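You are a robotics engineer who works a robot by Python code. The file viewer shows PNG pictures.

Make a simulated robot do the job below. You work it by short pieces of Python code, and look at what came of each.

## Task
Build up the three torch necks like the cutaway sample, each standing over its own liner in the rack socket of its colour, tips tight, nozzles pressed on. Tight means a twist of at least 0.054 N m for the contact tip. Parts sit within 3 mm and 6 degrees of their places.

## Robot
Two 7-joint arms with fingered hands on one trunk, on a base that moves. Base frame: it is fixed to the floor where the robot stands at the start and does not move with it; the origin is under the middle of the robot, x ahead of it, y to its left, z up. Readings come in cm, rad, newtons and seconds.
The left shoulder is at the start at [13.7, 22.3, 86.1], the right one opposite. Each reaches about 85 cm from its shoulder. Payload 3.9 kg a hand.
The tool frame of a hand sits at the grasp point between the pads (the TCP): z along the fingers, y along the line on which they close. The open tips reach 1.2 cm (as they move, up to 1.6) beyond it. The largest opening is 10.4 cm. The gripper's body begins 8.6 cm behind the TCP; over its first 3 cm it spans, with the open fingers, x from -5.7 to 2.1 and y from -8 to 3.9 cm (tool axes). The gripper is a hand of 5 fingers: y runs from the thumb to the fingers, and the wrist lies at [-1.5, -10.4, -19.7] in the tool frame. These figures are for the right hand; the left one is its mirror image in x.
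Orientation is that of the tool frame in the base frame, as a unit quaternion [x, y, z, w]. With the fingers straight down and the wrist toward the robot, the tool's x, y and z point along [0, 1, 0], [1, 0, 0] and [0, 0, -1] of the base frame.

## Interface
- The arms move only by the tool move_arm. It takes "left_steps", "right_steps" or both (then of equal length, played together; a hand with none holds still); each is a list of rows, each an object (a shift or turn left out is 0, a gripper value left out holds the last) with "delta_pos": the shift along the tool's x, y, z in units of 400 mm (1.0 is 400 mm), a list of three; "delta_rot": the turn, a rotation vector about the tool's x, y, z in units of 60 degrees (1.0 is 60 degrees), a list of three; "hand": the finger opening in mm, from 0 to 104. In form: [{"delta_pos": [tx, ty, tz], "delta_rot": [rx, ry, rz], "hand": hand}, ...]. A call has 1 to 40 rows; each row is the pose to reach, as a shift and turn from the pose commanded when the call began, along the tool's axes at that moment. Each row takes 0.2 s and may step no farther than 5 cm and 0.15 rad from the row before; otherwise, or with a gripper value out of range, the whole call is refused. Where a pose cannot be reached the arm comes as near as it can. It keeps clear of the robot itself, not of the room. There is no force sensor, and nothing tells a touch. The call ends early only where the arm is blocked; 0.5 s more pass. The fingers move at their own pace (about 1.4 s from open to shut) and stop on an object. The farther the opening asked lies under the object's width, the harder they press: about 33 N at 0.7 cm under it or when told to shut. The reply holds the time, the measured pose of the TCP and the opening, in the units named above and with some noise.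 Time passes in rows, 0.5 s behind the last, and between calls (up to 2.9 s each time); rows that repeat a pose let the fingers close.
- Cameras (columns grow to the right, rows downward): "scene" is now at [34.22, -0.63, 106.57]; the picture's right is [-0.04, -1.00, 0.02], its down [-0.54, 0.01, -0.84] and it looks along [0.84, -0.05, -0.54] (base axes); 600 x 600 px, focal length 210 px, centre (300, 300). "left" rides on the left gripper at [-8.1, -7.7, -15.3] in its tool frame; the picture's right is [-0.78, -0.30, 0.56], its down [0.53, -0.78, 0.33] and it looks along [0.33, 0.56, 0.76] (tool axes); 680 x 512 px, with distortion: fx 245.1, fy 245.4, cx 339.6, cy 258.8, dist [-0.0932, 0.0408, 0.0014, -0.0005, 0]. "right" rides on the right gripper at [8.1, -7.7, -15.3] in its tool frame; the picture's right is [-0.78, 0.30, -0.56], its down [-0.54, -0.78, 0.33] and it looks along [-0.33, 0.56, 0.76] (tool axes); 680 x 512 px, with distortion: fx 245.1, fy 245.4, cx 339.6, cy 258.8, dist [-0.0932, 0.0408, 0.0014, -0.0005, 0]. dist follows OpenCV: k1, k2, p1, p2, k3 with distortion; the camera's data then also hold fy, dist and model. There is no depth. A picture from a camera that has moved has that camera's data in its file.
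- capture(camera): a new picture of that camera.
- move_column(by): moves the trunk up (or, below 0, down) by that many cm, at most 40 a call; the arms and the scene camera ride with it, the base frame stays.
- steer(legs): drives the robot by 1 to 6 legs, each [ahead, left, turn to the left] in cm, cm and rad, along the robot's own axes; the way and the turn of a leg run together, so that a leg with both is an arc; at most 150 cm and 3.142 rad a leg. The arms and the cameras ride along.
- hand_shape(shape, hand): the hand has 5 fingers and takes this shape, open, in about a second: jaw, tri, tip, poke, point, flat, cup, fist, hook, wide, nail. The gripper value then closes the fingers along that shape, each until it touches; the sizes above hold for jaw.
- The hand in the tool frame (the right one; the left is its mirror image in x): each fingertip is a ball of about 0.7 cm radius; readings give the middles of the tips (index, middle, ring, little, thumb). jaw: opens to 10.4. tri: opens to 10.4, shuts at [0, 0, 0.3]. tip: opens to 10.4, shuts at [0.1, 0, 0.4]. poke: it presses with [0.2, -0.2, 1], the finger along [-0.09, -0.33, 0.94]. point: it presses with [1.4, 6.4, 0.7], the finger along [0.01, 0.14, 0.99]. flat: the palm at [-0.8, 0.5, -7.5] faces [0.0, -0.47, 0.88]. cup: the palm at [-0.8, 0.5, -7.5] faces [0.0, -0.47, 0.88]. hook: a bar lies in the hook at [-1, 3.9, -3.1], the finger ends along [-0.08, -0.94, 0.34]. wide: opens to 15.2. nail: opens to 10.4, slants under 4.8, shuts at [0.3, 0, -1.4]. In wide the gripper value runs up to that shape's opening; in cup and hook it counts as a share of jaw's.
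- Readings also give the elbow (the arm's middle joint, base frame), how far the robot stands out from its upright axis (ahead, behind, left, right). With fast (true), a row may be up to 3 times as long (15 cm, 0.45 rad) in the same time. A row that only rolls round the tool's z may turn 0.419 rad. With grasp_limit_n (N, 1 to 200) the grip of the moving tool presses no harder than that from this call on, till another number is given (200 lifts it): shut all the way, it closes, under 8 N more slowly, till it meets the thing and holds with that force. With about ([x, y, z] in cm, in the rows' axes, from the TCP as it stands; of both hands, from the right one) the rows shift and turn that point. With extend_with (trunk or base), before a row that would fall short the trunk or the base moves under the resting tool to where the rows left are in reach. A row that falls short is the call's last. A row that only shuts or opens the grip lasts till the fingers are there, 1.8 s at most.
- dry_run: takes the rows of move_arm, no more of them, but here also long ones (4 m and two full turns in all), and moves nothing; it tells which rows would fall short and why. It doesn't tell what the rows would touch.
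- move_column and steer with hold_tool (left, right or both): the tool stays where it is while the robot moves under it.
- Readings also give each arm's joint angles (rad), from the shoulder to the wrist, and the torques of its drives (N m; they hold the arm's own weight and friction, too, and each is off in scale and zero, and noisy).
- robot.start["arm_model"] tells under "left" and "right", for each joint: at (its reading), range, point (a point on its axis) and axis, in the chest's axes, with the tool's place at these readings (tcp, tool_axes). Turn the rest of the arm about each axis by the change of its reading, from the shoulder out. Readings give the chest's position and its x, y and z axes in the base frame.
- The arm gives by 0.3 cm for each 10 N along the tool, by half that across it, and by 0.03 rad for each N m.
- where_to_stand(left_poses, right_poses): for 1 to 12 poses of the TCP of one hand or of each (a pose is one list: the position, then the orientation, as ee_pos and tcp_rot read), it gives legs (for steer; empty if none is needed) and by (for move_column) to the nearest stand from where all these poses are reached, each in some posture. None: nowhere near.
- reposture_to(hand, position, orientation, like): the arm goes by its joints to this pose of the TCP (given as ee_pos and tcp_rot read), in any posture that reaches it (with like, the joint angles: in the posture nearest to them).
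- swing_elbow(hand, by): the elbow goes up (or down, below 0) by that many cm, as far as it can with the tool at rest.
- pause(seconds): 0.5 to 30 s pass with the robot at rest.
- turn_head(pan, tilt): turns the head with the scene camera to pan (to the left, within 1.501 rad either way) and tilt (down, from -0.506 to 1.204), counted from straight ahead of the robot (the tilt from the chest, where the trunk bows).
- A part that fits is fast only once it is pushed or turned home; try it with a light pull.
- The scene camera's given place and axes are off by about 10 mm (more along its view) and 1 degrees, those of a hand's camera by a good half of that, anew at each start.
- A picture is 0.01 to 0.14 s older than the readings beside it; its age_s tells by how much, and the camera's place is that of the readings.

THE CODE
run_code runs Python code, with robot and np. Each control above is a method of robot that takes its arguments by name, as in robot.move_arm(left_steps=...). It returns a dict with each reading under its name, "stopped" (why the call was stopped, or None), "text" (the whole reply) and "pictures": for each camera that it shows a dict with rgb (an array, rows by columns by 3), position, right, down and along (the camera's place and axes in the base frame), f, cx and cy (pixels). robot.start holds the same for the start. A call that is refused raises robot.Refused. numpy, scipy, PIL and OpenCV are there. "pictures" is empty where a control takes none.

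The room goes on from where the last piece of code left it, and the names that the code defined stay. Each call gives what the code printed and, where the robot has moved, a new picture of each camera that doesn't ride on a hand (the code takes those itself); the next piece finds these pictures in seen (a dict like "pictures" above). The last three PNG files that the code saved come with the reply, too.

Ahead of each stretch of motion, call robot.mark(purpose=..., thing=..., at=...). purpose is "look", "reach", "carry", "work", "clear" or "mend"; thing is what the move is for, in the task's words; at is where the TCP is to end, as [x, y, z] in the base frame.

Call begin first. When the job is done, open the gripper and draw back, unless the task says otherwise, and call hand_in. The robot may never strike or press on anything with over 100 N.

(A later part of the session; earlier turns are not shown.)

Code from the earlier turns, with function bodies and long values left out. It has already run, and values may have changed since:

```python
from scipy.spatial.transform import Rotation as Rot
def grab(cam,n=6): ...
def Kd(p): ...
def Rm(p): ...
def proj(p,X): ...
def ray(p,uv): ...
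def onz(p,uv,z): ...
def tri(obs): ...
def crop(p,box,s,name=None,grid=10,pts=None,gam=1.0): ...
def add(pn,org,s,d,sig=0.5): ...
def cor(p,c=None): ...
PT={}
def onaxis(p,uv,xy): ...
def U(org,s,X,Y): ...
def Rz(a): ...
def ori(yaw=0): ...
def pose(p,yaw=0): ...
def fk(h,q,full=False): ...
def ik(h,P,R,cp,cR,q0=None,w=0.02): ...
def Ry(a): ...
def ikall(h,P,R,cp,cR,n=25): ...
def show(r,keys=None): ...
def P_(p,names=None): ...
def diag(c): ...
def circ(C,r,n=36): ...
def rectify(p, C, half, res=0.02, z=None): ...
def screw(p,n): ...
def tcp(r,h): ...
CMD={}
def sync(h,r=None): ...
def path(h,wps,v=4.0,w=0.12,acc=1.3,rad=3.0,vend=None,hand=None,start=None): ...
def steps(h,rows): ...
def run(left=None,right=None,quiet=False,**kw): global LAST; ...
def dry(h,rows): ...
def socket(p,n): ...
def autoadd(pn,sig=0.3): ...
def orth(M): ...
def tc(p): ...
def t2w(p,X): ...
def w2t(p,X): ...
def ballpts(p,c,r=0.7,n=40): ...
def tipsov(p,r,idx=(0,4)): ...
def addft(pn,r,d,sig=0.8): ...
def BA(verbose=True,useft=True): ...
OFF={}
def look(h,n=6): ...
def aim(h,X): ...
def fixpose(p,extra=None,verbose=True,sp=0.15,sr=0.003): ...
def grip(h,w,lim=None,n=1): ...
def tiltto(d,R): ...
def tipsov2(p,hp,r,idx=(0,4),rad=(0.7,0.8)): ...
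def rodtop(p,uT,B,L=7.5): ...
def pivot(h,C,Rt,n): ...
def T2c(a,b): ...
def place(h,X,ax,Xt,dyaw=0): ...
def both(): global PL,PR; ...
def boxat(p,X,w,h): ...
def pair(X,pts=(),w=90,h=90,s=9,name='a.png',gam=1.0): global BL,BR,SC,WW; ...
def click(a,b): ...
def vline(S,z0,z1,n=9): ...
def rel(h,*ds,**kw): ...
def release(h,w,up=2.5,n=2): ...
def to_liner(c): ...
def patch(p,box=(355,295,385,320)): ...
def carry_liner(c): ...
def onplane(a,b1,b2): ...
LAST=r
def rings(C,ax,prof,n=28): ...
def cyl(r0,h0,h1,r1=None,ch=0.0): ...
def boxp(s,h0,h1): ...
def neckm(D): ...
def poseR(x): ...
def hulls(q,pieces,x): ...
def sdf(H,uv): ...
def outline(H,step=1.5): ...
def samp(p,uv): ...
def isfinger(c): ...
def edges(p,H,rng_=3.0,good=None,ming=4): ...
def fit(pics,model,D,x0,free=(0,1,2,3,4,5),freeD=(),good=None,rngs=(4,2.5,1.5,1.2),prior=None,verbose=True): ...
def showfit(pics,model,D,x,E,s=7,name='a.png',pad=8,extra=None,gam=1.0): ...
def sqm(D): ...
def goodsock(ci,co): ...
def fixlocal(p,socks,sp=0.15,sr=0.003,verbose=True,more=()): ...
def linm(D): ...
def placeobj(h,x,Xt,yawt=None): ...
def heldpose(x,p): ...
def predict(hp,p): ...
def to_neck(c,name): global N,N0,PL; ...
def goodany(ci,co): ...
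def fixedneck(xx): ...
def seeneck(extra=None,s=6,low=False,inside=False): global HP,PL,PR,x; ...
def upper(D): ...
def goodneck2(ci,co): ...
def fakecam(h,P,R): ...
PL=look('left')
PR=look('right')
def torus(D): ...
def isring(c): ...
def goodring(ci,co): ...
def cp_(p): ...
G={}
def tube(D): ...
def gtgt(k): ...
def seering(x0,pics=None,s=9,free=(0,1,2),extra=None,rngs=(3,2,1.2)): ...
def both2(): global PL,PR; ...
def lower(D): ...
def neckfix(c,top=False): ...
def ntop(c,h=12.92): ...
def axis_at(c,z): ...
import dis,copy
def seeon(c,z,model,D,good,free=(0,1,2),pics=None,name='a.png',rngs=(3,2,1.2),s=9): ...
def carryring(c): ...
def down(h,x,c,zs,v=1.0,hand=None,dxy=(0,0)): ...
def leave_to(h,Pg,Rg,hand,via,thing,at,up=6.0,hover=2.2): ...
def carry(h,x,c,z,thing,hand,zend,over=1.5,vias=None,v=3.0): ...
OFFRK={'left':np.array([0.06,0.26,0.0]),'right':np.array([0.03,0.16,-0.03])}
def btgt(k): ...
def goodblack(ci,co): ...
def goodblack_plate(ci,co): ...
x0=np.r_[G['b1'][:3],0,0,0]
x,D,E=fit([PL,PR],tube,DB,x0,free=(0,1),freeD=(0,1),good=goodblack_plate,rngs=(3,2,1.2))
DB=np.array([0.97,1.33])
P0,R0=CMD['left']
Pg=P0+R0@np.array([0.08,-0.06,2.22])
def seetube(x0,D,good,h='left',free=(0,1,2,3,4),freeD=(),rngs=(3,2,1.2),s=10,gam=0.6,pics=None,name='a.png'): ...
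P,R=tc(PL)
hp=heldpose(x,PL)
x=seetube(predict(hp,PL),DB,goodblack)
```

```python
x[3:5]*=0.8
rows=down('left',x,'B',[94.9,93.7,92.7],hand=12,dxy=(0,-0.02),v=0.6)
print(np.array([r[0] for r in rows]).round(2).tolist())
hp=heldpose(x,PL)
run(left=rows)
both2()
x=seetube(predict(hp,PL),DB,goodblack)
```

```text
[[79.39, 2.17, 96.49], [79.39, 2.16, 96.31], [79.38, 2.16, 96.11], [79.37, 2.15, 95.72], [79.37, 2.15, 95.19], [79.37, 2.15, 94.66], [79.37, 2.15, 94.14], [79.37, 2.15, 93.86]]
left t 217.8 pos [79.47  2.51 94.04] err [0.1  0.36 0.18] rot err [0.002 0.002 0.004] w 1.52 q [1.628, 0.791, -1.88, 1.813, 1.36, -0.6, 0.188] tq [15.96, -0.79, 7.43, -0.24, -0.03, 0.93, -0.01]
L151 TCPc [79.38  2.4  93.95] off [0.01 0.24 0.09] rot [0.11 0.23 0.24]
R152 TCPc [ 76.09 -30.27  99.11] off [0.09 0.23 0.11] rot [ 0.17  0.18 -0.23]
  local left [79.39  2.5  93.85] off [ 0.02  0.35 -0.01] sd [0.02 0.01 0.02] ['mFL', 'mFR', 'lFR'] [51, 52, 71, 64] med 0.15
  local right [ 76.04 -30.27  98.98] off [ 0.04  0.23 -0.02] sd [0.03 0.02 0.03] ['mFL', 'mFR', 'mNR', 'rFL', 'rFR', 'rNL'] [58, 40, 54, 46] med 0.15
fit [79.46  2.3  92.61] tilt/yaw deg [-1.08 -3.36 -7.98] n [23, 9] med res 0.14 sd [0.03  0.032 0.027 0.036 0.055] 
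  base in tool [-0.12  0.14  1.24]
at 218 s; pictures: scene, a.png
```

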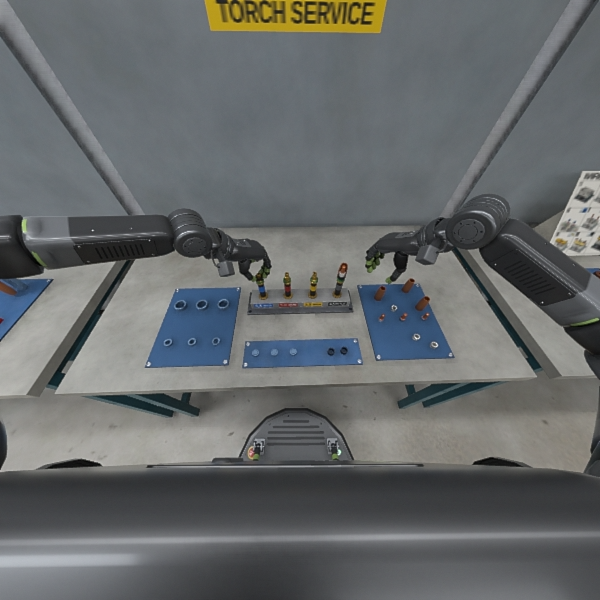

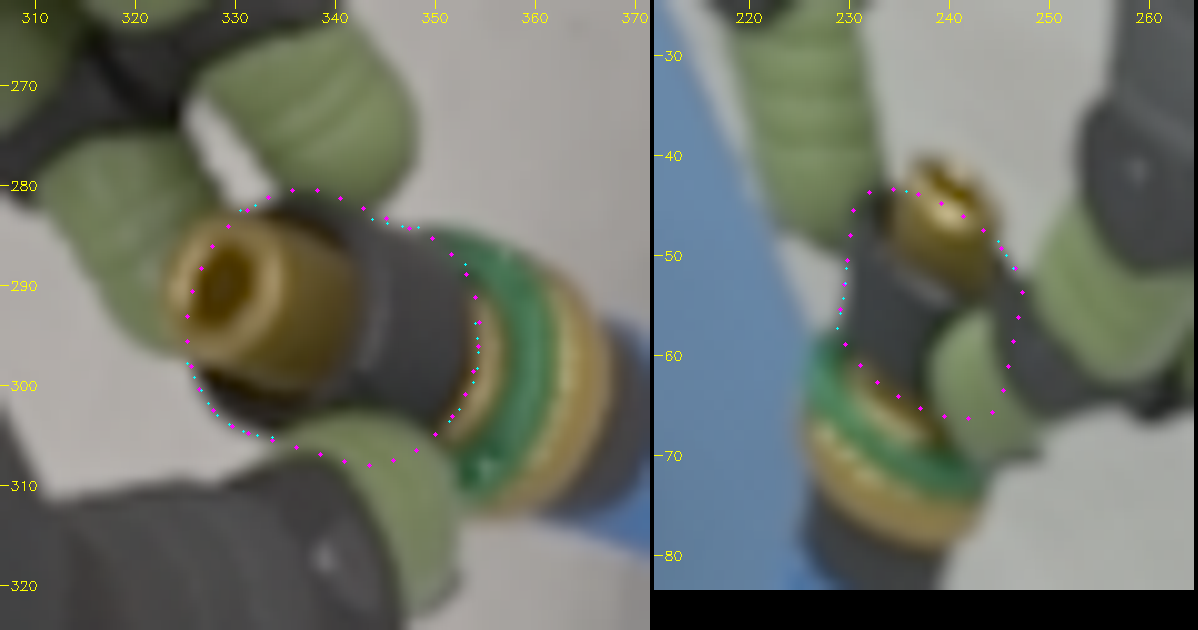

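```python
def down(h,x,c,zs,v=1.0,hand=None,dxy=(0,0)):
    wps=[]
    for z in zs:
        A=np.array(axis_at(c,z),float); A[:2]+=dxy
        wps.append(placeobj(h,x,A,x[5]))
    return path(h,wps,v=v,w=0.06,acc=0.5,rad=0.4,hand=hand)
def carry(h,x,c,z,thing,hand,zend,over=1.5,vias=None,v=3.0,dyaw=0):
    P0,R0=CMD[h]; S=np.array(axis_at(c,z),float)
    robot.mark(purpose='carry',thing=thing,at=[float(S[0]),float(S[1]),zend])
    Pt,Rt=placeobj(h,x,S,x[5]+np.radians(dyaw))
    Pt=Pt+OFF[h]-OFFRK[h]
    vias=vias(P0,R0,Pt,Rt) if vias is not None else [(P0+(2,0,8),R0),(Pt+(-6,0,over+0.5),Rt)]
    rows=path(h,vias+[(Pt+(0,0,over),Rt),(Pt,Rt)],v=v,acc=0.8,rad=2.0,hand=hand)
    print(np.array([r[0] for r in rows]).round(1).tolist())
    return rows
xx=x.copy(); xx[3:5]=0
print(np.degrees((Rot.from_matrix(placeobj('left',xx,xx[:3],xx[5])[1])*Rot.from_matrix(CMD['left'][1]).inv()).as_rotvec()))
run(left=rel('left',(0.03,-0.02,-0.78),v=0.4,hand=12))
both2()
x=seetube(np.r_[PT['sB'][:2],92.0,0,0,0],DB,goodblack,free=(2,))
```

```text
[0. 0. 0.]
left t 218.7 pos [79.45  2.39 93.37] err [0.05 0.26 0.29] rot err [ 0.001 -0.     0.004] w 1.56 q [1.614, 0.787, -1.881, 1.806, 1.347, -0.588, 0.192] tq [14.62, -1.53, 6.46, -0.29, 0.02, 0.57, -0.03]
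L153 TCPc [79.52  2.4  93.26] off [0.12 0.26 0.18] rot [-0.03  0.17  0.31]
R154 TCPc [ 76.08 -30.28  99.11] off [0.08 0.22 0.11] rot [ 0.16  0.18 -0.24]
  local left [79.45  2.48 93.25] off [0.05 0.35 0.17] sd [0.02 0.01 0.02] ['mFL', 'mFR', 'lFR'] [57, 75, 76, 72] med 0.14
  local right [ 76.01 -30.3   98.97] off [ 0.01  0.2  -0.03] sd [0.03 0.02 0.03] ['mFL', 'mFR', 'mNR', 'rFL', 'rFR', 'rNL'] [55, 44, 60, 51] med 0.14
fit [79.51  2.29 92.09] tilt/yaw deg [0. 0. 0.] n [17, 10] med res 0.22 sd [0.013] 
  base in tool [-0.12  0.12  1.17]
at 219 s; pictures: scene, a.png
```

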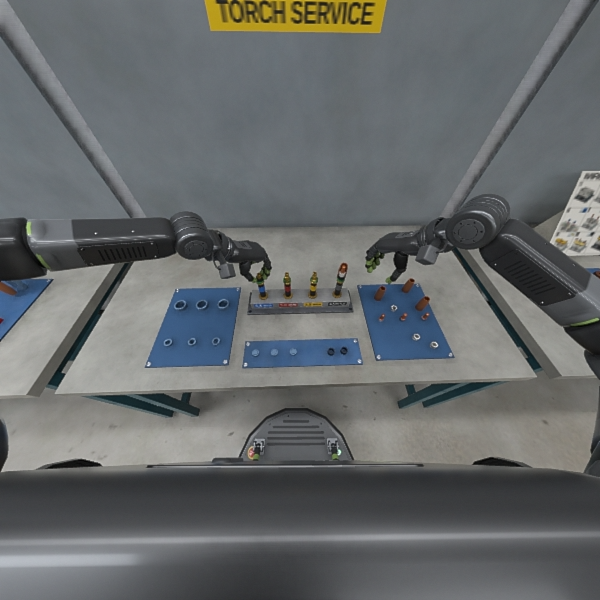

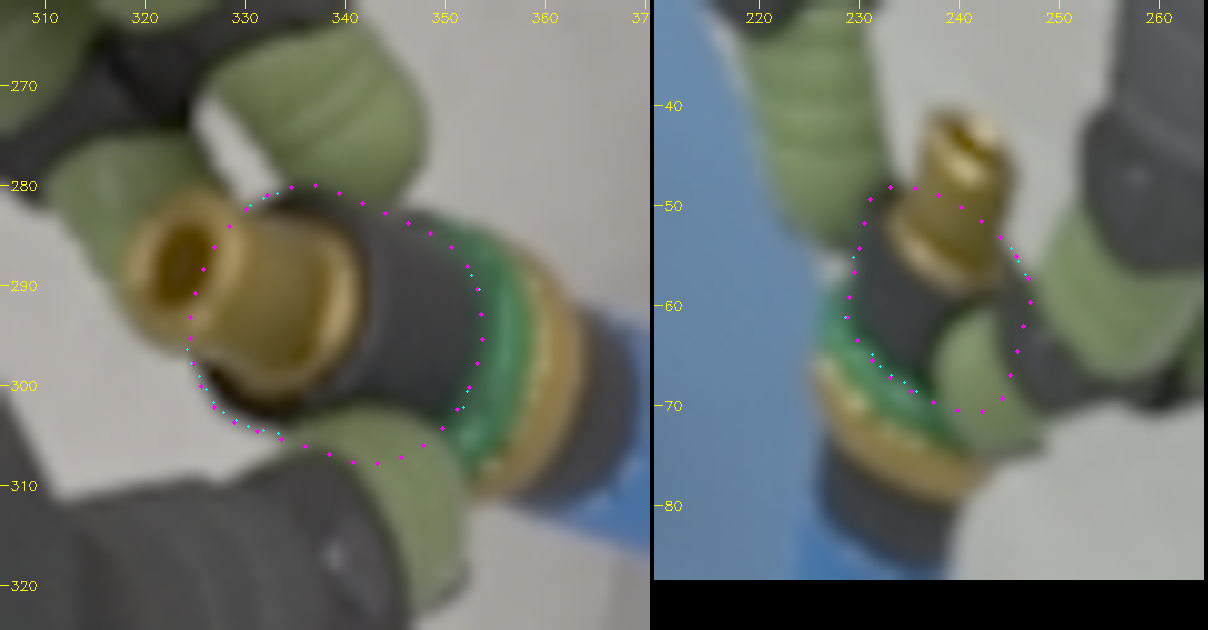

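```python
robot.mark(purpose='clear',thing='black insulator sleeve on the blue neck',at=[79.5,2.3,98.0])
grip('left',31)
T=btgt('b3'); Pg=T-np.array([-0.05,0.22,0.05])
rows=leave_to('left',Pg,ori(-45),31,(68,-9,96),'black insulator sleeve',T,up=5.0)
print(dry('left',rows))
```

```text
left t 220.2 pos [79.46  2.49 93.18] err [0.06 0.36 0.1 ] rot err [0.002 0.002 0.004] w 3.16 q [1.611, 0.787, -1.883, 1.805, 1.344, -0.588, 0.194] tq [16.57, -1.46, 7.62, -0.11, 0.01, 0.89, -0.05]
  tips [-0.78, 2.29, 0.46] [0.95, 2.31, 0.46] [0.04, -2.4, 0.34]
[[79.4, 2.1, 93.9], [79.4, 2.1, 95.7], [79.4, 2.1, 97.3], [78.3, 1.1, 97.9], [76.0, -1.2, 97.5], [73.7, -3.4, 97.0], [71.4, -5.7, 96.6], [69.0, -8.0, 96.2], [67.4, -10.5, 95.1], [66.3, -13.1, 93.5], [65.2, -15.8, 91.9], [64.1, -18.4, 90.2], [63.0, -21.0, 88.6], [62.3, -22.6, 86.6], [62.3, -22.7, 84.6], [62.3, -22.7, 83.8]]
every row is in reach
left fingertips at the last pose, as now bent (base frame): [[63.4, -24.6, 83.5], [64.6, -23.4, 83.5], [63.5, -20.1, 89.5], [64.4, -19.3, 90.2], [60.7, -20.8, 83.6]]
at 220 s; pictures: scene
```

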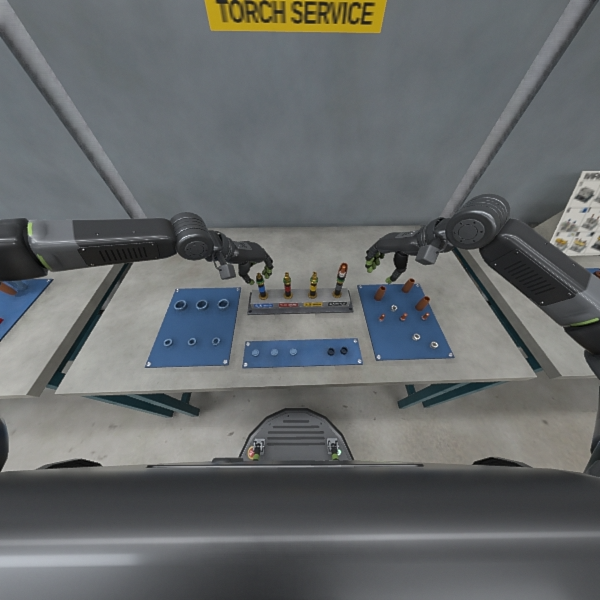

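```python
run(left=rows)
both2()
xb=seetube(np.r_[PT['sB'][:2],92.0,0,0,0],DB,goodblack,free=(2,),pics=[PR],name='b.png')
x=seetube(np.r_[G['b3'][:3],0,0,0],DB,goodblack_plate,free=(0,1))
```

```text
left t 223.9 pos [ 62.14 -22.42  84.  ] err [-0.12  0.24  0.17] rot err [0.002 0.005 0.   ] w 3.18 q [1.318, 0.075, -1.915, 1.866, 0.55, -1.084, 1.342] tq [14.44, -2.15, 6.62, 1.97, -0.6, 0.36, 0.01]
L155 TCPc [ 62.24 -22.5   83.94] off [-0.03  0.16  0.11] rot [-0.03  0.25  0.03]
R156 TCPc [ 76.09 -30.33  99.1 ] off [0.09 0.17 0.1 ] rot [ 0.2   0.17 -0.22]
  local left [ 62.22 -22.44  83.84] off [-0.05  0.22  0.01] sd [0.05 0.03 0.1 ] ['mNR', 'rNL'] [9, 1, 0, 0] med 0.19
  local right [ 76.04 -30.33  98.97] off [ 0.04  0.17 -0.03] sd [0.03 0.02 0.03] ['mFL', 'mFR', 'mNR', 'rFL', 'rFR', 'rNL'] [51, 42, 52, 53] med 0.14
fit [79.51  2.29 92.12] tilt/yaw deg [0. 0. 0.] n [22] med res 0.13 sd [0.014] 
  base in tool [29.68 -5.31 -8.35]
fit [ 62.22 -22.47  80.45] tilt/yaw deg [0. 0. 0.] n [39, 0] med res 0.08 sd [0.008 0.007] 
  base in tool [-0.01  0.04  3.39]
at 224 s; pictures: scene, b.png, a.png
```

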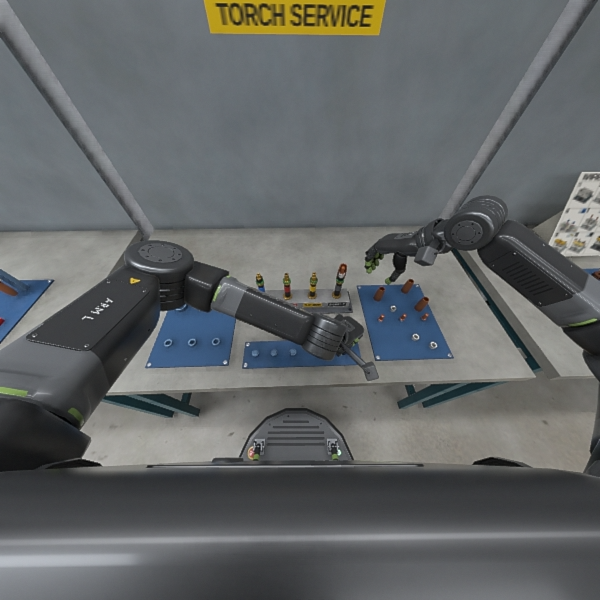

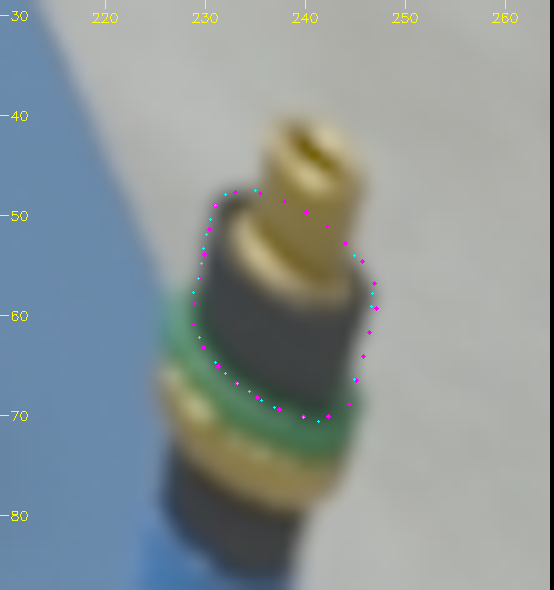

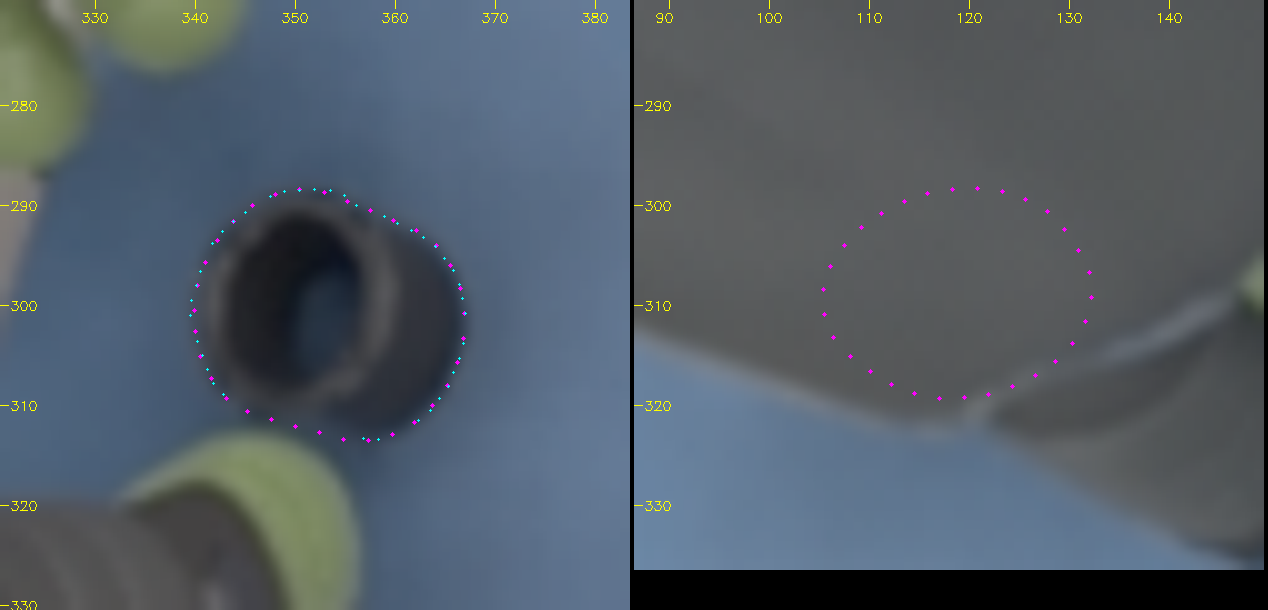

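```python
def picksleeve(dt,c):
    P0,R0=CMD['left']
    Pg=P0+R0@np.array(dt)
    run(left=path('left',[(Pg,R0)],v=1.2,acc=0.6,hand=31))
    grip('left',12,5)
    S=PT['s'+c]
    robot.mark(purpose='carry',thing='black insulator sleeve',at=[float(S[0]),float(S[1]),93.2])
    run(left=rel('left',(0,0,2.0),v=0.8,hand=12))
    both2()
    P,R=tc(PL)
    return seetube(np.r_[P+R@np.array([-0.08,0.1,1.22]),0,0,0],DB,goodblack_plate,pics=[PL],free=(0,1,3,4))
x=picksleeve([0.02,-0.02,2.26],'R')
```

```text
left t 224.9 pos [ 62.31 -22.28  81.87] err [0.05 0.35 0.3 ] rot err [-0.002  0.004  0.   ] w 3.22 q [1.283, 0.068, -1.95, 1.824, 0.503, -1.049, 1.356] tq [13.6, -2.43, 6.02, 1.36, -0.24, 0.29, -0.14]
left t 225.8 pos [ 62.29 -22.23  81.83] err [0.03 0.4  0.26] rot err [0.002 0.005 0.   ] w 2.07 q [1.283, 0.068, -1.95, 1.822, 0.506, -1.049, 1.354] tq [14.72, -3.24, 6.24, 1.34, -0.36, 0.26, -0.1]
  tips [-0.96, 1.71, 0.33] [0.86, 1.47, 0.27] [-0.04, -1.36, 0.13]
left t 227.1 pos [ 62.27 -22.3   83.73] err [0.01 0.33 0.16] rot err [0.002 0.005 0.   ] w 1.86 q [1.312, 0.075, -1.92, 1.861, 0.541, -1.079, 1.344] tq [15.16, -2.18, 6.82, 1.8, -0.42, 0.27, -0.08]
L157 TCPc [ 62.26 -22.47  83.56] off [-0.01  0.16 -0.01] rot [ 0.09  0.29 -0.05]
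R158 TCPc [ 76.1  -30.33  99.1 ] off [0.1  0.17 0.1 ] rot [ 0.19  0.18 -0.24]
  local left [ 62.23 -22.38  83.54] off [-0.04  0.25 -0.03] sd [0.04 0.03 0.09] ['mNR', 'rNL'] [15, 0, 0, 1] med 0.23
  local right [ 76.03 -30.35  98.95] off [ 0.03  0.15 -0.05] sd [0.03 0.02 0.03] ['mFL', 'mFR', 'mNR', 'rFL', 'rFR', 'rNL'] [48, 47, 57, 43] med 0.13
fit [ 62.33 -22.53  82.32] tilt/yaw deg [ 2.31 -1.18  0.  ] n [20] med res 0.09 sd [0.062 0.022 0.025 0.096] 
  base in tool [-0.03  0.18  1.22]
at 227 s; pictures: scene, a.png
```

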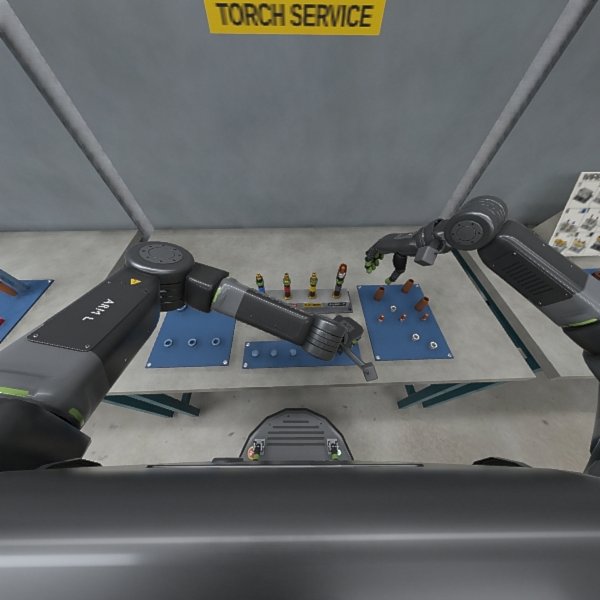

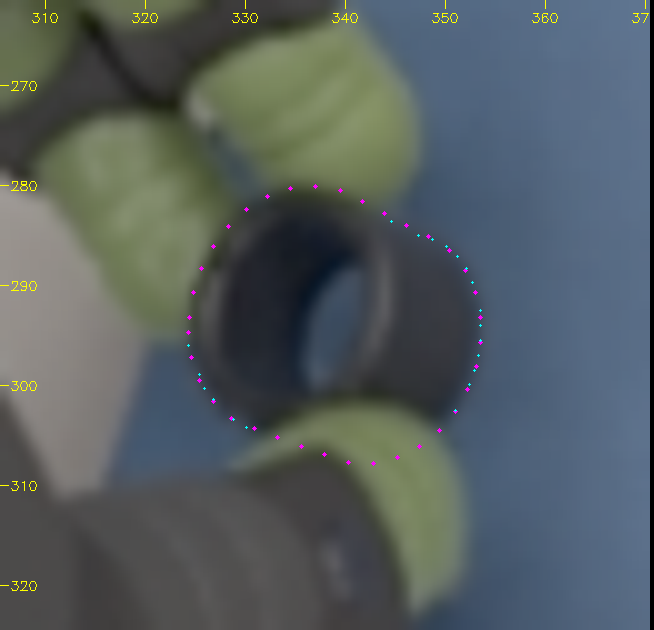

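```python
hp=heldpose(x,PL)
run(left=carry('left',x,'R',95.3,'black insulator sleeve',12,93.2,vias=lambda P0,R0,Pt,Rt:[(P0+(1,2,7),R0),(Pt+(-6,-1,2.0),Rt)]))
both2()
x=seetube(predict(hp,PL),DB,goodblack)
print(axis_at('R',95))
```

```text
[[62.3, -22.5, 84.1], [62.5, -22.1, 85.3], [62.8, -21.6, 87.3], [63.2, -20.7, 89.9], [64.5, -18.9, 91.5], [66.1, -16.8, 92.8], [67.7, -14.7, 94.0], [69.3, -12.5, 95.2], [70.9, -10.4, 96.4], [72.6, -8.3, 97.7], [74.6, -6.7, 98.4], [77.3, -6.2, 98.2], [79.1, -5.9, 97.8], [79.6, -5.8, 97.0], [79.7, -5.8, 96.5]]
left t 230.4 pos [79.73 -5.48 96.6 ] err [0.06 0.27 0.09] rot err [ 0.004 -0.001 -0.001] w 1.86 q [1.658, 0.574, -1.819, 1.752, 1.297, -0.744, 0.545] tq [17.45, -0.37, 7.68, -0.38, -0.22, 0.88, -0.02]
L159 TCPc [79.62 -5.5  96.53] off [-0.05  0.25  0.02] rot [ 0.32 -0.05 -0.1 ]
R160 TCPc [ 76.09 -30.32  99.1 ] off [0.09 0.18 0.1 ] rot [ 0.17  0.18 -0.24]
  local left [79.72 -5.44 96.55] off [0.05 0.31 0.04] sd [0.02 0.02 0.02] ['mFR', 'lFR'] [65, 48, 37, 47] med 0.17
  local right [ 76.02 -30.33  98.97] off [ 0.02  0.17 -0.03] sd [0.03 0.02 0.03] ['mFL', 'mFR', 'mNR', 'rFL', 'rFR', 'rNL'] [53, 44, 53, 45] med 0.14
fit [79.79 -5.66 95.32] tilt/yaw deg [-0.55  3.18 -0.18] n [29, 18] med res 0.07 sd [0.021 0.013 0.014 0.017 0.032] 
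  base in tool [-0.05  0.18  1.23]
[79.805 -5.693 95.   ]
at 230 s; pictures: scene, a.png
```

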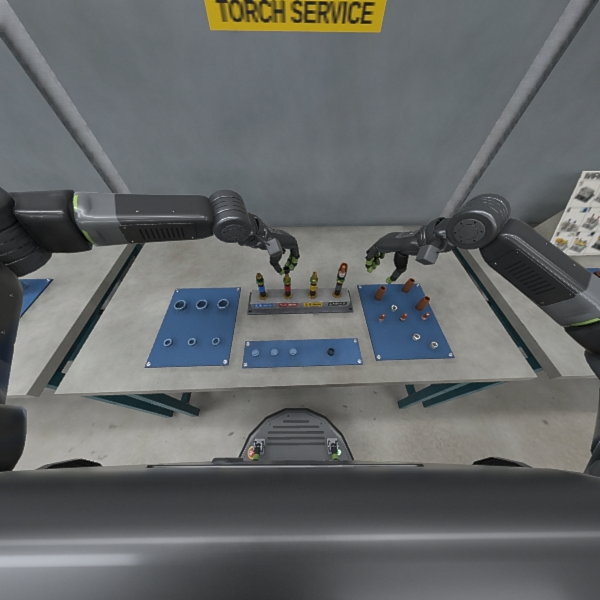

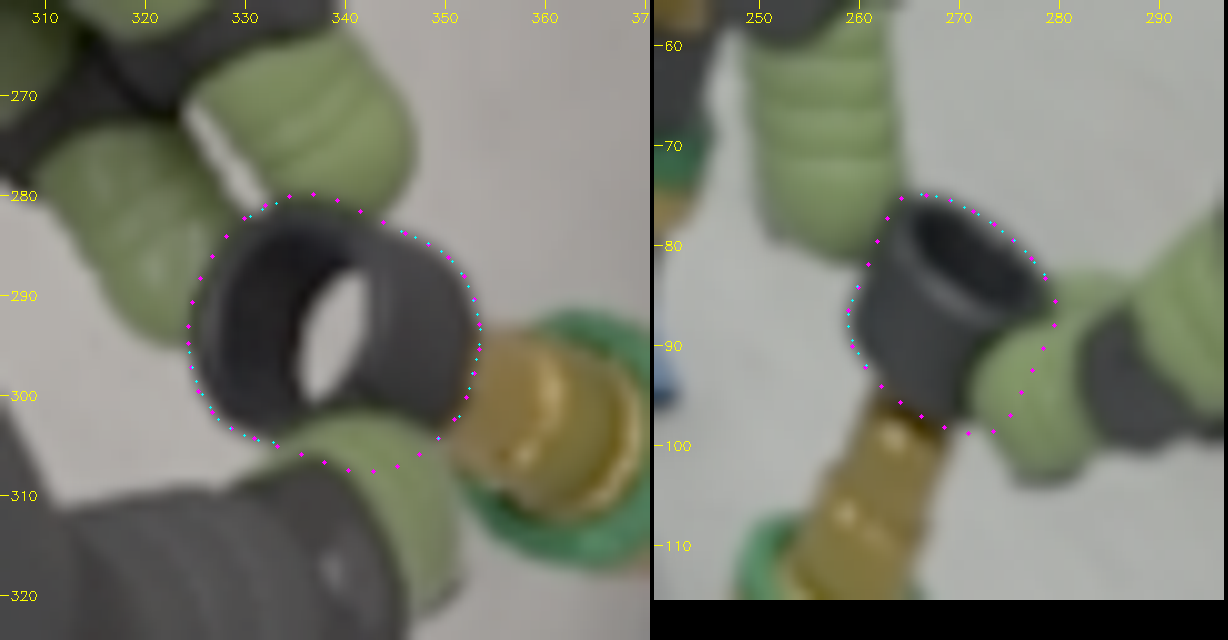

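```python
x[3:5]*=0.5
rows=down('left',x,'R',[94.9,93.7,92.7,91.9],hand=12,dxy=(0.01,-0.03),v=0.6)
run(left=rows)
both2()
x=seetube(np.r_[PT['sR'][:2],92.0,0,0,0],DB,goodblack,free=(2,))
```

```text
left t 232.1 pos [79.78 -5.61 93.36] err [0.13 0.22 0.27] rot err [ 0.     0.003 -0.001] w 1.86 q [1.6, 0.564, -1.854, 1.745, 1.173, -0.688, 0.607] tq [16.3, -1.38, 6.86, -0.51, -0.17, 0.7, -0.05]
L161 TCPc [79.81 -5.76 93.46] off [0.16 0.07 0.38] rot [-0.02  0.18 -0.09]
R162 TCPc [ 76.09 -30.31  99.1 ] off [0.09 0.19 0.1 ] rot [ 0.18  0.18 -0.23]
  local left [79.71 -5.54 93.27] off [0.06 0.29 0.18] sd [0.01 0.01 0.02] ['mFR', 'lFR'] [65, 67, 53, 59] med 0.16
  local right [ 76.01 -30.33  98.96] off [ 0.01  0.17 -0.04] sd [0.04 0.02 0.03] ['mFL', 'mFR', 'mNR', 'rFL', 'rFR', 'rNL'] [47, 34, 45, 46] med 0.13
fit [79.81 -5.7  92.1 ] tilt/yaw deg [0. 0. 0.] n [13, 15] med res 0.19 sd [0.014] 
  base in tool [-0.02  0.15  1.17]
at 232 s; pictures: scene, a.png
```

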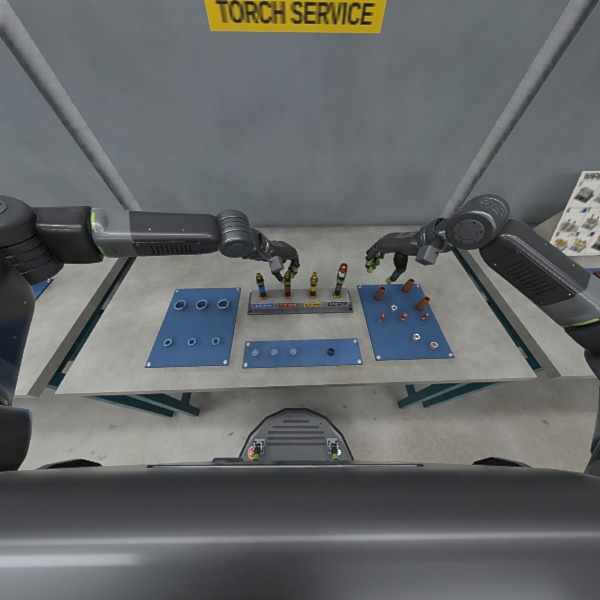

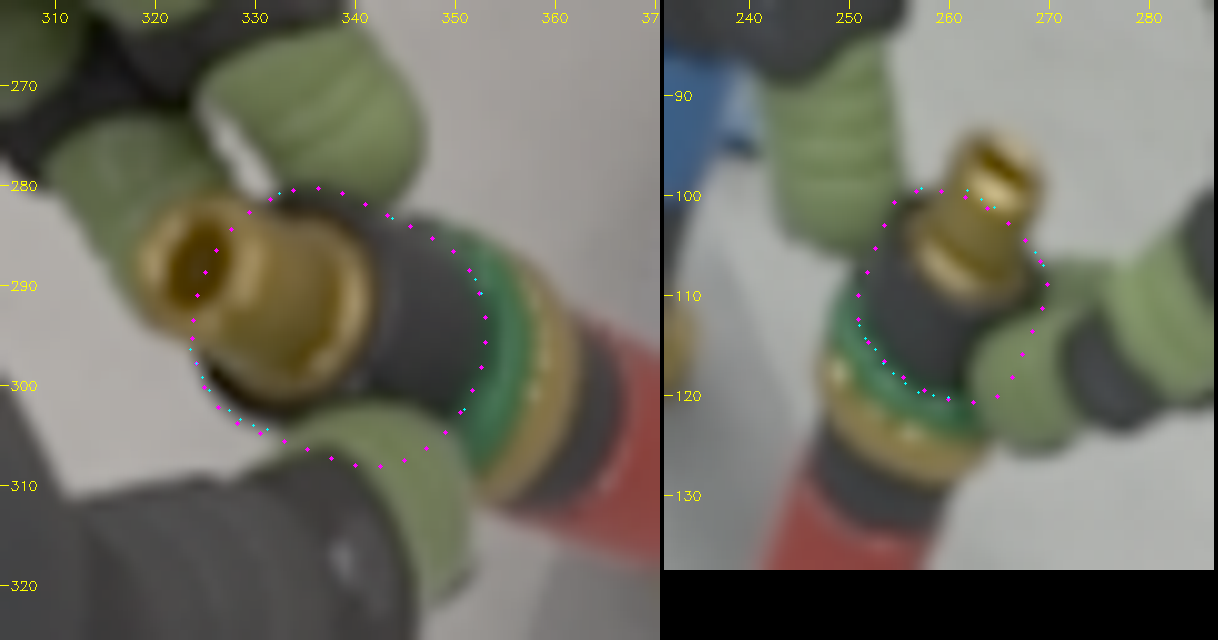

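```python
robot.mark(purpose='clear',thing='black insulator sleeve on the red neck',at=[79.8,-5.7,98.0])
grip('left',31)
T=btgt('b2'); Pg=T-np.array([-0.05,0.22,0.05])
run(left=leave_to('left',Pg,ori(-45),31,(68,-12,96),'black insulator sleeve',T,up=5.0))
both2()
xb=seetube(np.r_[PT['sR'][:2],92.0,0,0,0],DB,goodblack,free=(2,),pics=[PR],name='b.png')
x=seetube(np.r_[G['b2'][:3],0,0,0],DB,goodblack_plate,free=(0,1),pics=[PL])
```

```text
left t 233.6 pos [79.67 -5.59 93.12] err [0.02 0.24 0.03] rot err [ 0.001  0.006 -0.001] w 3.22 q [1.597, 0.565, -1.855, 1.745, 1.171, -0.686, 0.607] tq [17.94, -0.77, 7.71, -0.11, -0.15, 0.78, -0.03]
  tips [-0.8, 2.22, 0.46] [0.83, 2.24, 0.27] [-0.06, -2.34, 0.2]
[[79.7, -5.8, 93.9], [79.7, -5.8, 95.9], [78.8, -6.3, 97.8], [76.1, -7.7, 97.5], [73.2, -9.2, 96.9], [70.4, -10.7, 96.4], [67.8, -12.3, 95.5], [66.1, -14.1, 93.4], [64.5, -15.9, 91.2], [62.9, -17.8, 89.0], [62.0, -18.8, 86.6], [61.9, -18.9, 84.6], [61.9, -18.9, 83.8]]
left t 236.6 pos [ 61.85 -18.55  83.89] err [-0.07  0.32  0.06] rot err [0.002 0.001 0.   ] w 3.24 q [1.325, 0.182, -1.944, 1.97, 0.501, -1.079, 1.356] tq [14.53, -1.52, 6.39, 2.08, -0.56, 0.33, 0.0]
L163 TCPc [ 61.79 -18.7   83.81] off [-0.13  0.17 -0.02] rot [ 0.17  0.11 -0.14]
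R164 TCPc [ 76.1  -30.33  99.09] off [0.1  0.17 0.09] rot [ 0.2   0.19 -0.22]
  local left [ 61.84 -18.62  83.81] off [-0.08  0.25 -0.02] sd [0.04 0.03 0.08] ['mFR', 'mNR', 'rNL'] [34, 0, 0, 0] med 0.19
  local right [ 76.03 -30.33  98.94] off [ 0.03  0.17 -0.06] sd [0.03 0.02 0.03] ['mFL', 'mFR', 'mNR', 'rFL', 'rFR', 'rNL'] [52, 45, 56, 49] med 0.13
fit [79.81 -5.7  92.12] tilt/yaw deg [0. 0. 0.] n [30] med res 0.07 sd [0.013] 
  base in tool [21.86  3.5  -8.3 ]
fit [ 61.87 -18.65  80.45] tilt/yaw deg [0. 0. 0.] n [37] med res 0.09 sd [0.008 0.007] 
  base in tool [0.   0.06 3.36]
at 237 s; pictures: scene, b.png, a.png
```

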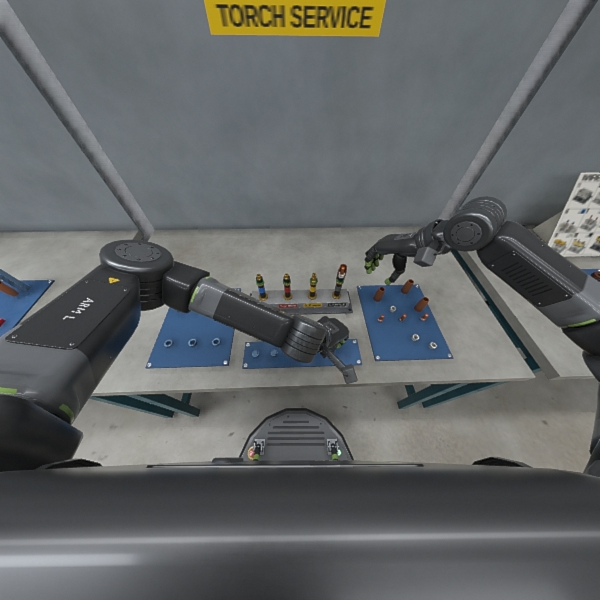

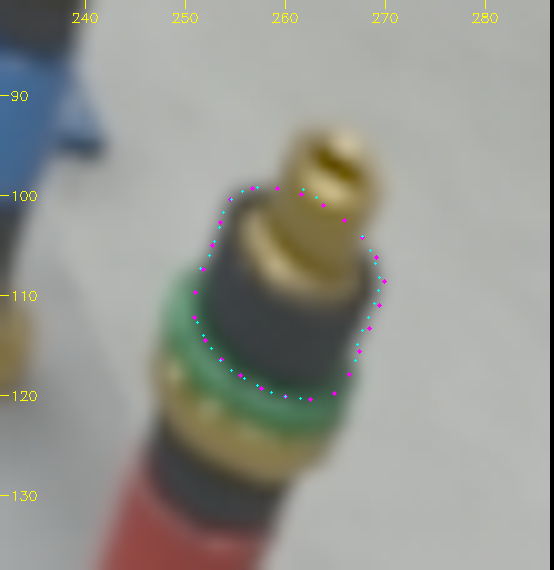

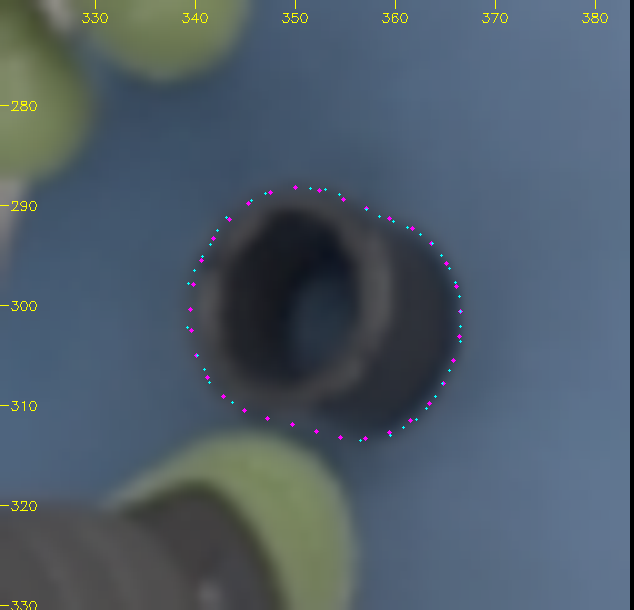

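```python
P0,R0=CMD['left']
Pg=P0+R0@np.array([0.03,0.0,2.24])
run(left=path('left',[(Pg,R0)],v=1.2,acc=0.6,hand=31))
grip('left',12,5)
both2()
x=seetube(np.r_[61.87,-18.65,80.45,0,0,0],DB,goodblack_plate,free=(0,1),pics=[PL],name='b.png')
if 1.3<LAST['left_width']<2.2:
    hp=heldpose(x,PL)
    run(left=carry('left',x,'Y',95.3,'black insulator sleeve',12,93.2,vias=lambda P0,R0,Pt,Rt:[(P0+(0,0,2.5),R0),(P0+(1.5,1,9),R0),(Pt+(-6,0,2.0),Rt)]))
    both2()
    x=seetube(predict(hp,PL),DB,goodblack)
    print(axis_at('Y',95))
```

```text
left t 237.9 pos [ 61.96 -18.56  81.81] err [0.02 0.28 0.22] rot err [0. 0. 0.] w 3.26 q [1.278, 0.182, -1.963, 1.927, 0.452, -1.051, 1.353] tq [13.52, -1.85, 5.51, 2.09, -0.26, 0.19, -0.03]
left t 238.6 pos [ 61.93 -18.52  81.77] err [-0.01  0.32  0.18] rot err [0.004 0.002 0.   ] w 1.62 q [1.281, 0.182, -1.963, 1.929, 0.459, -1.052, 1.353] tq [14.24, -2.47, 5.4, 1.15, -0.41, 0.2, -0.11]
  tips [-0.79, 1.39, 0.39] [0.93, 1.52, 0.38] [0.09, -1.78, 0.26]
L165 TCPc [ 61.85 -18.59  81.72] off [-0.09  0.26  0.13] rot [ 0.22  0.22 -0.15]
R166 TCPc [ 76.06 -30.31  99.12] off [0.06 0.19 0.12] rot [ 0.19  0.16 -0.22]
  local left [ 61.85 -18.55  81.72] off [-0.09  0.29  0.13] sd [0.03 0.03 0.06] ['mFR', 'mNR', 'rNL'] [57, 0, 1, 5] med 0.3
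  local right [ 75.98 -30.32  98.98] off [-0.02  0.18 -0.02] sd [0.03 0.02 0.03] ['mFL', 'mFR', 'mNR', 'rFL', 'rFR', 'rNL'] [54, 42, 54, 51] med 0.12
fit [ 61.76 -18.53  80.45] tilt/yaw deg [0. 0. 0.] n [21] med res 0.06 sd [0.009 0.01 ] 
  base in tool [-0.04 -0.06  1.27]
[[61.9, -18.8, 82.1], [62.0, -18.8, 83.4], [62.2, -18.6, 85.4], [62.9, -18.2, 88.0], [63.8, -17.7, 90.6], [65.9, -17.0, 92.4], [68.1, -16.2, 94.1], [70.4, -15.3, 95.8], [72.6, -14.5, 97.4], [75.1, -14.0, 98.4], [77.8, -14.0, 98.3], [79.6, -14.0, 97.9], [80.1, -14.0, 97.0], [80.1, -14.0, 96.6]]
left t 241.8 pos [ 80.24 -13.79  96.74] err [0.09 0.2  0.17] rot err [0.002 0.001 0.   ] w 1.32 q [1.628, 0.326, -1.784, 1.613, 1.208, -0.826, 0.677] tq [18.08, -0.64, 7.54, -0.46, -0.28, 0.82, 0.01]
L167 TCPc [ 80.15 -13.94  96.68] off [0.01 0.05 0.1 ] rot [ 0.18  0.11 -0.21]
R168 TCPc [ 76.1  -30.33  99.1 ] off [0.1  0.17 0.1 ] rot [ 0.19  0.18 -0.23]
  local left [ 80.21 -13.7   96.6 ] off [0.07 0.29 0.03] sd [0.02 0.02 0.02] ['mFR', 'rFL'] [60, 68, 41, 29] med 0.19
  local right [ 76.04 -30.36  98.96] off [ 0.04  0.14 -0.04] sd [0.04 0.02 0.03] ['mFL', 'mFR', 'mNR', 'rFL', 'rFR', 'rNL'] [51, 43, 49, 41] med 0.15
fit [ 80.27 -13.67  95.26] tilt/yaw deg [ 3.35 -1.75 -0.13] n [28, 18] med res 0.11 sd [0.024 0.013 0.017 0.018 0.04 ] 
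  base in tool [0.06 0.02 1.34]
[ 80.123 -13.708  95.   ]
at 242 s; pictures: scene, b.png, a.png
```

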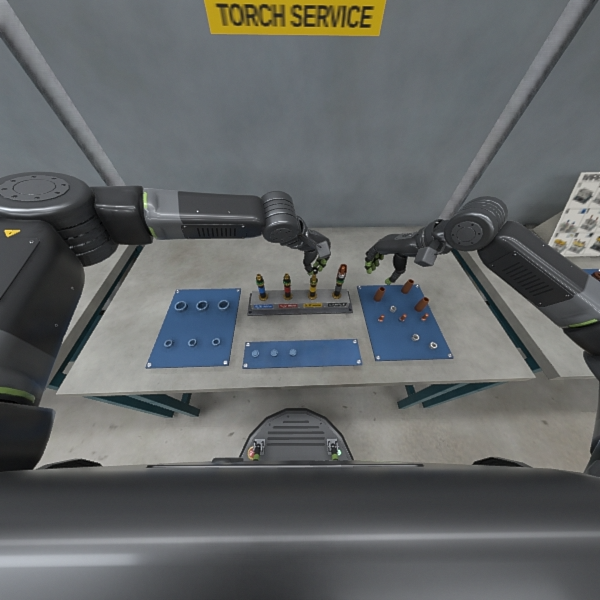

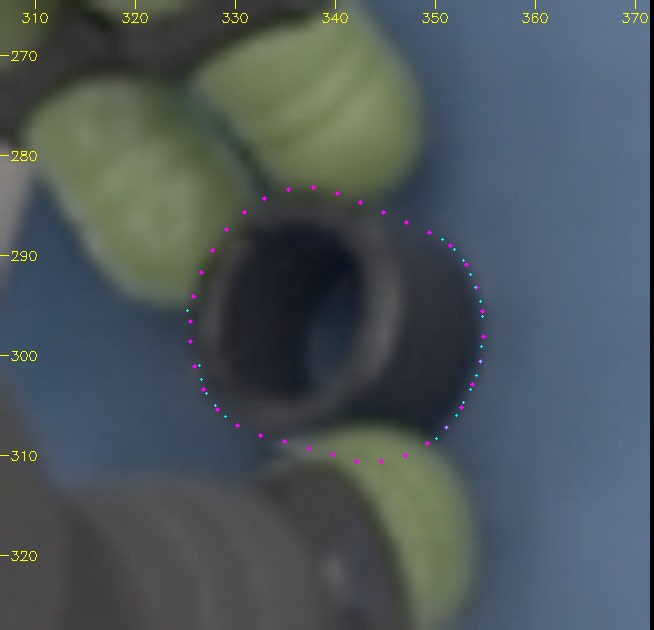

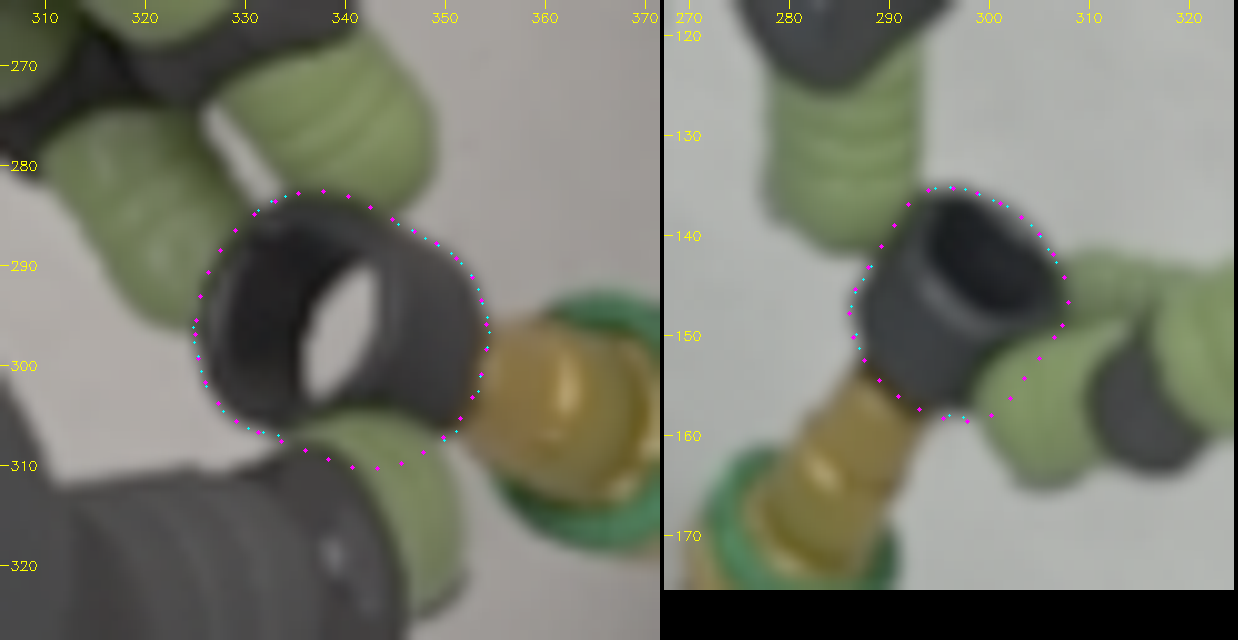

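```python
x[4]-=np.radians(1.0)
rows=down('left',x,'Y',[94.9,93.7,92.7,91.9],hand=12,dxy=(0.01,0.0),v=0.6)
run(left=rows)
both2()
x=seetube(np.r_[PT['sY'][:2],92.0,0,0,0],DB,goodblack,free=(2,))
```

```text
left t 243.9 pos [ 80.08 -13.78  93.4 ] err [0.01 0.16 0.19] rot err [ 0.002 -0.    -0.003] w 1.35 q [1.562, 0.344, -1.799, 1.578, 1.222, -0.733, 0.648] tq [17.12, -1.47, 6.7, -0.48, -0.09, 0.62, -0.08]
L169 TCPc [ 80.16 -13.82  93.45] off [0.1  0.12 0.23] rot [ 0.11 -0.14 -0.18]
R170 TCPc [ 76.09 -30.32  99.13] off [0.09 0.18 0.13] rot [ 0.19  0.16 -0.23]
  local left [ 80.12 -13.65  93.37] off [0.05 0.3  0.16] sd [0.01 0.01 0.02] ['mFR', 'rFL'] [64, 59, 53, 35] med 0.2
  local right [ 76.01 -30.34  98.99] off [ 0.01  0.16 -0.01] sd [0.03 0.02 0.03] ['mFL', 'mFR', 'mNR', 'rFL', 'rFR', 'rNL'] [53, 44, 52, 49] med 0.17
fit [ 80.14 -13.68  92.06] tilt/yaw deg [0. 0. 0.] n [19, 10] med res 0.19 sd [0.014] 
  base in tool [0.09 0.03 1.31]
at 244 s; pictures: scene, a.png
```

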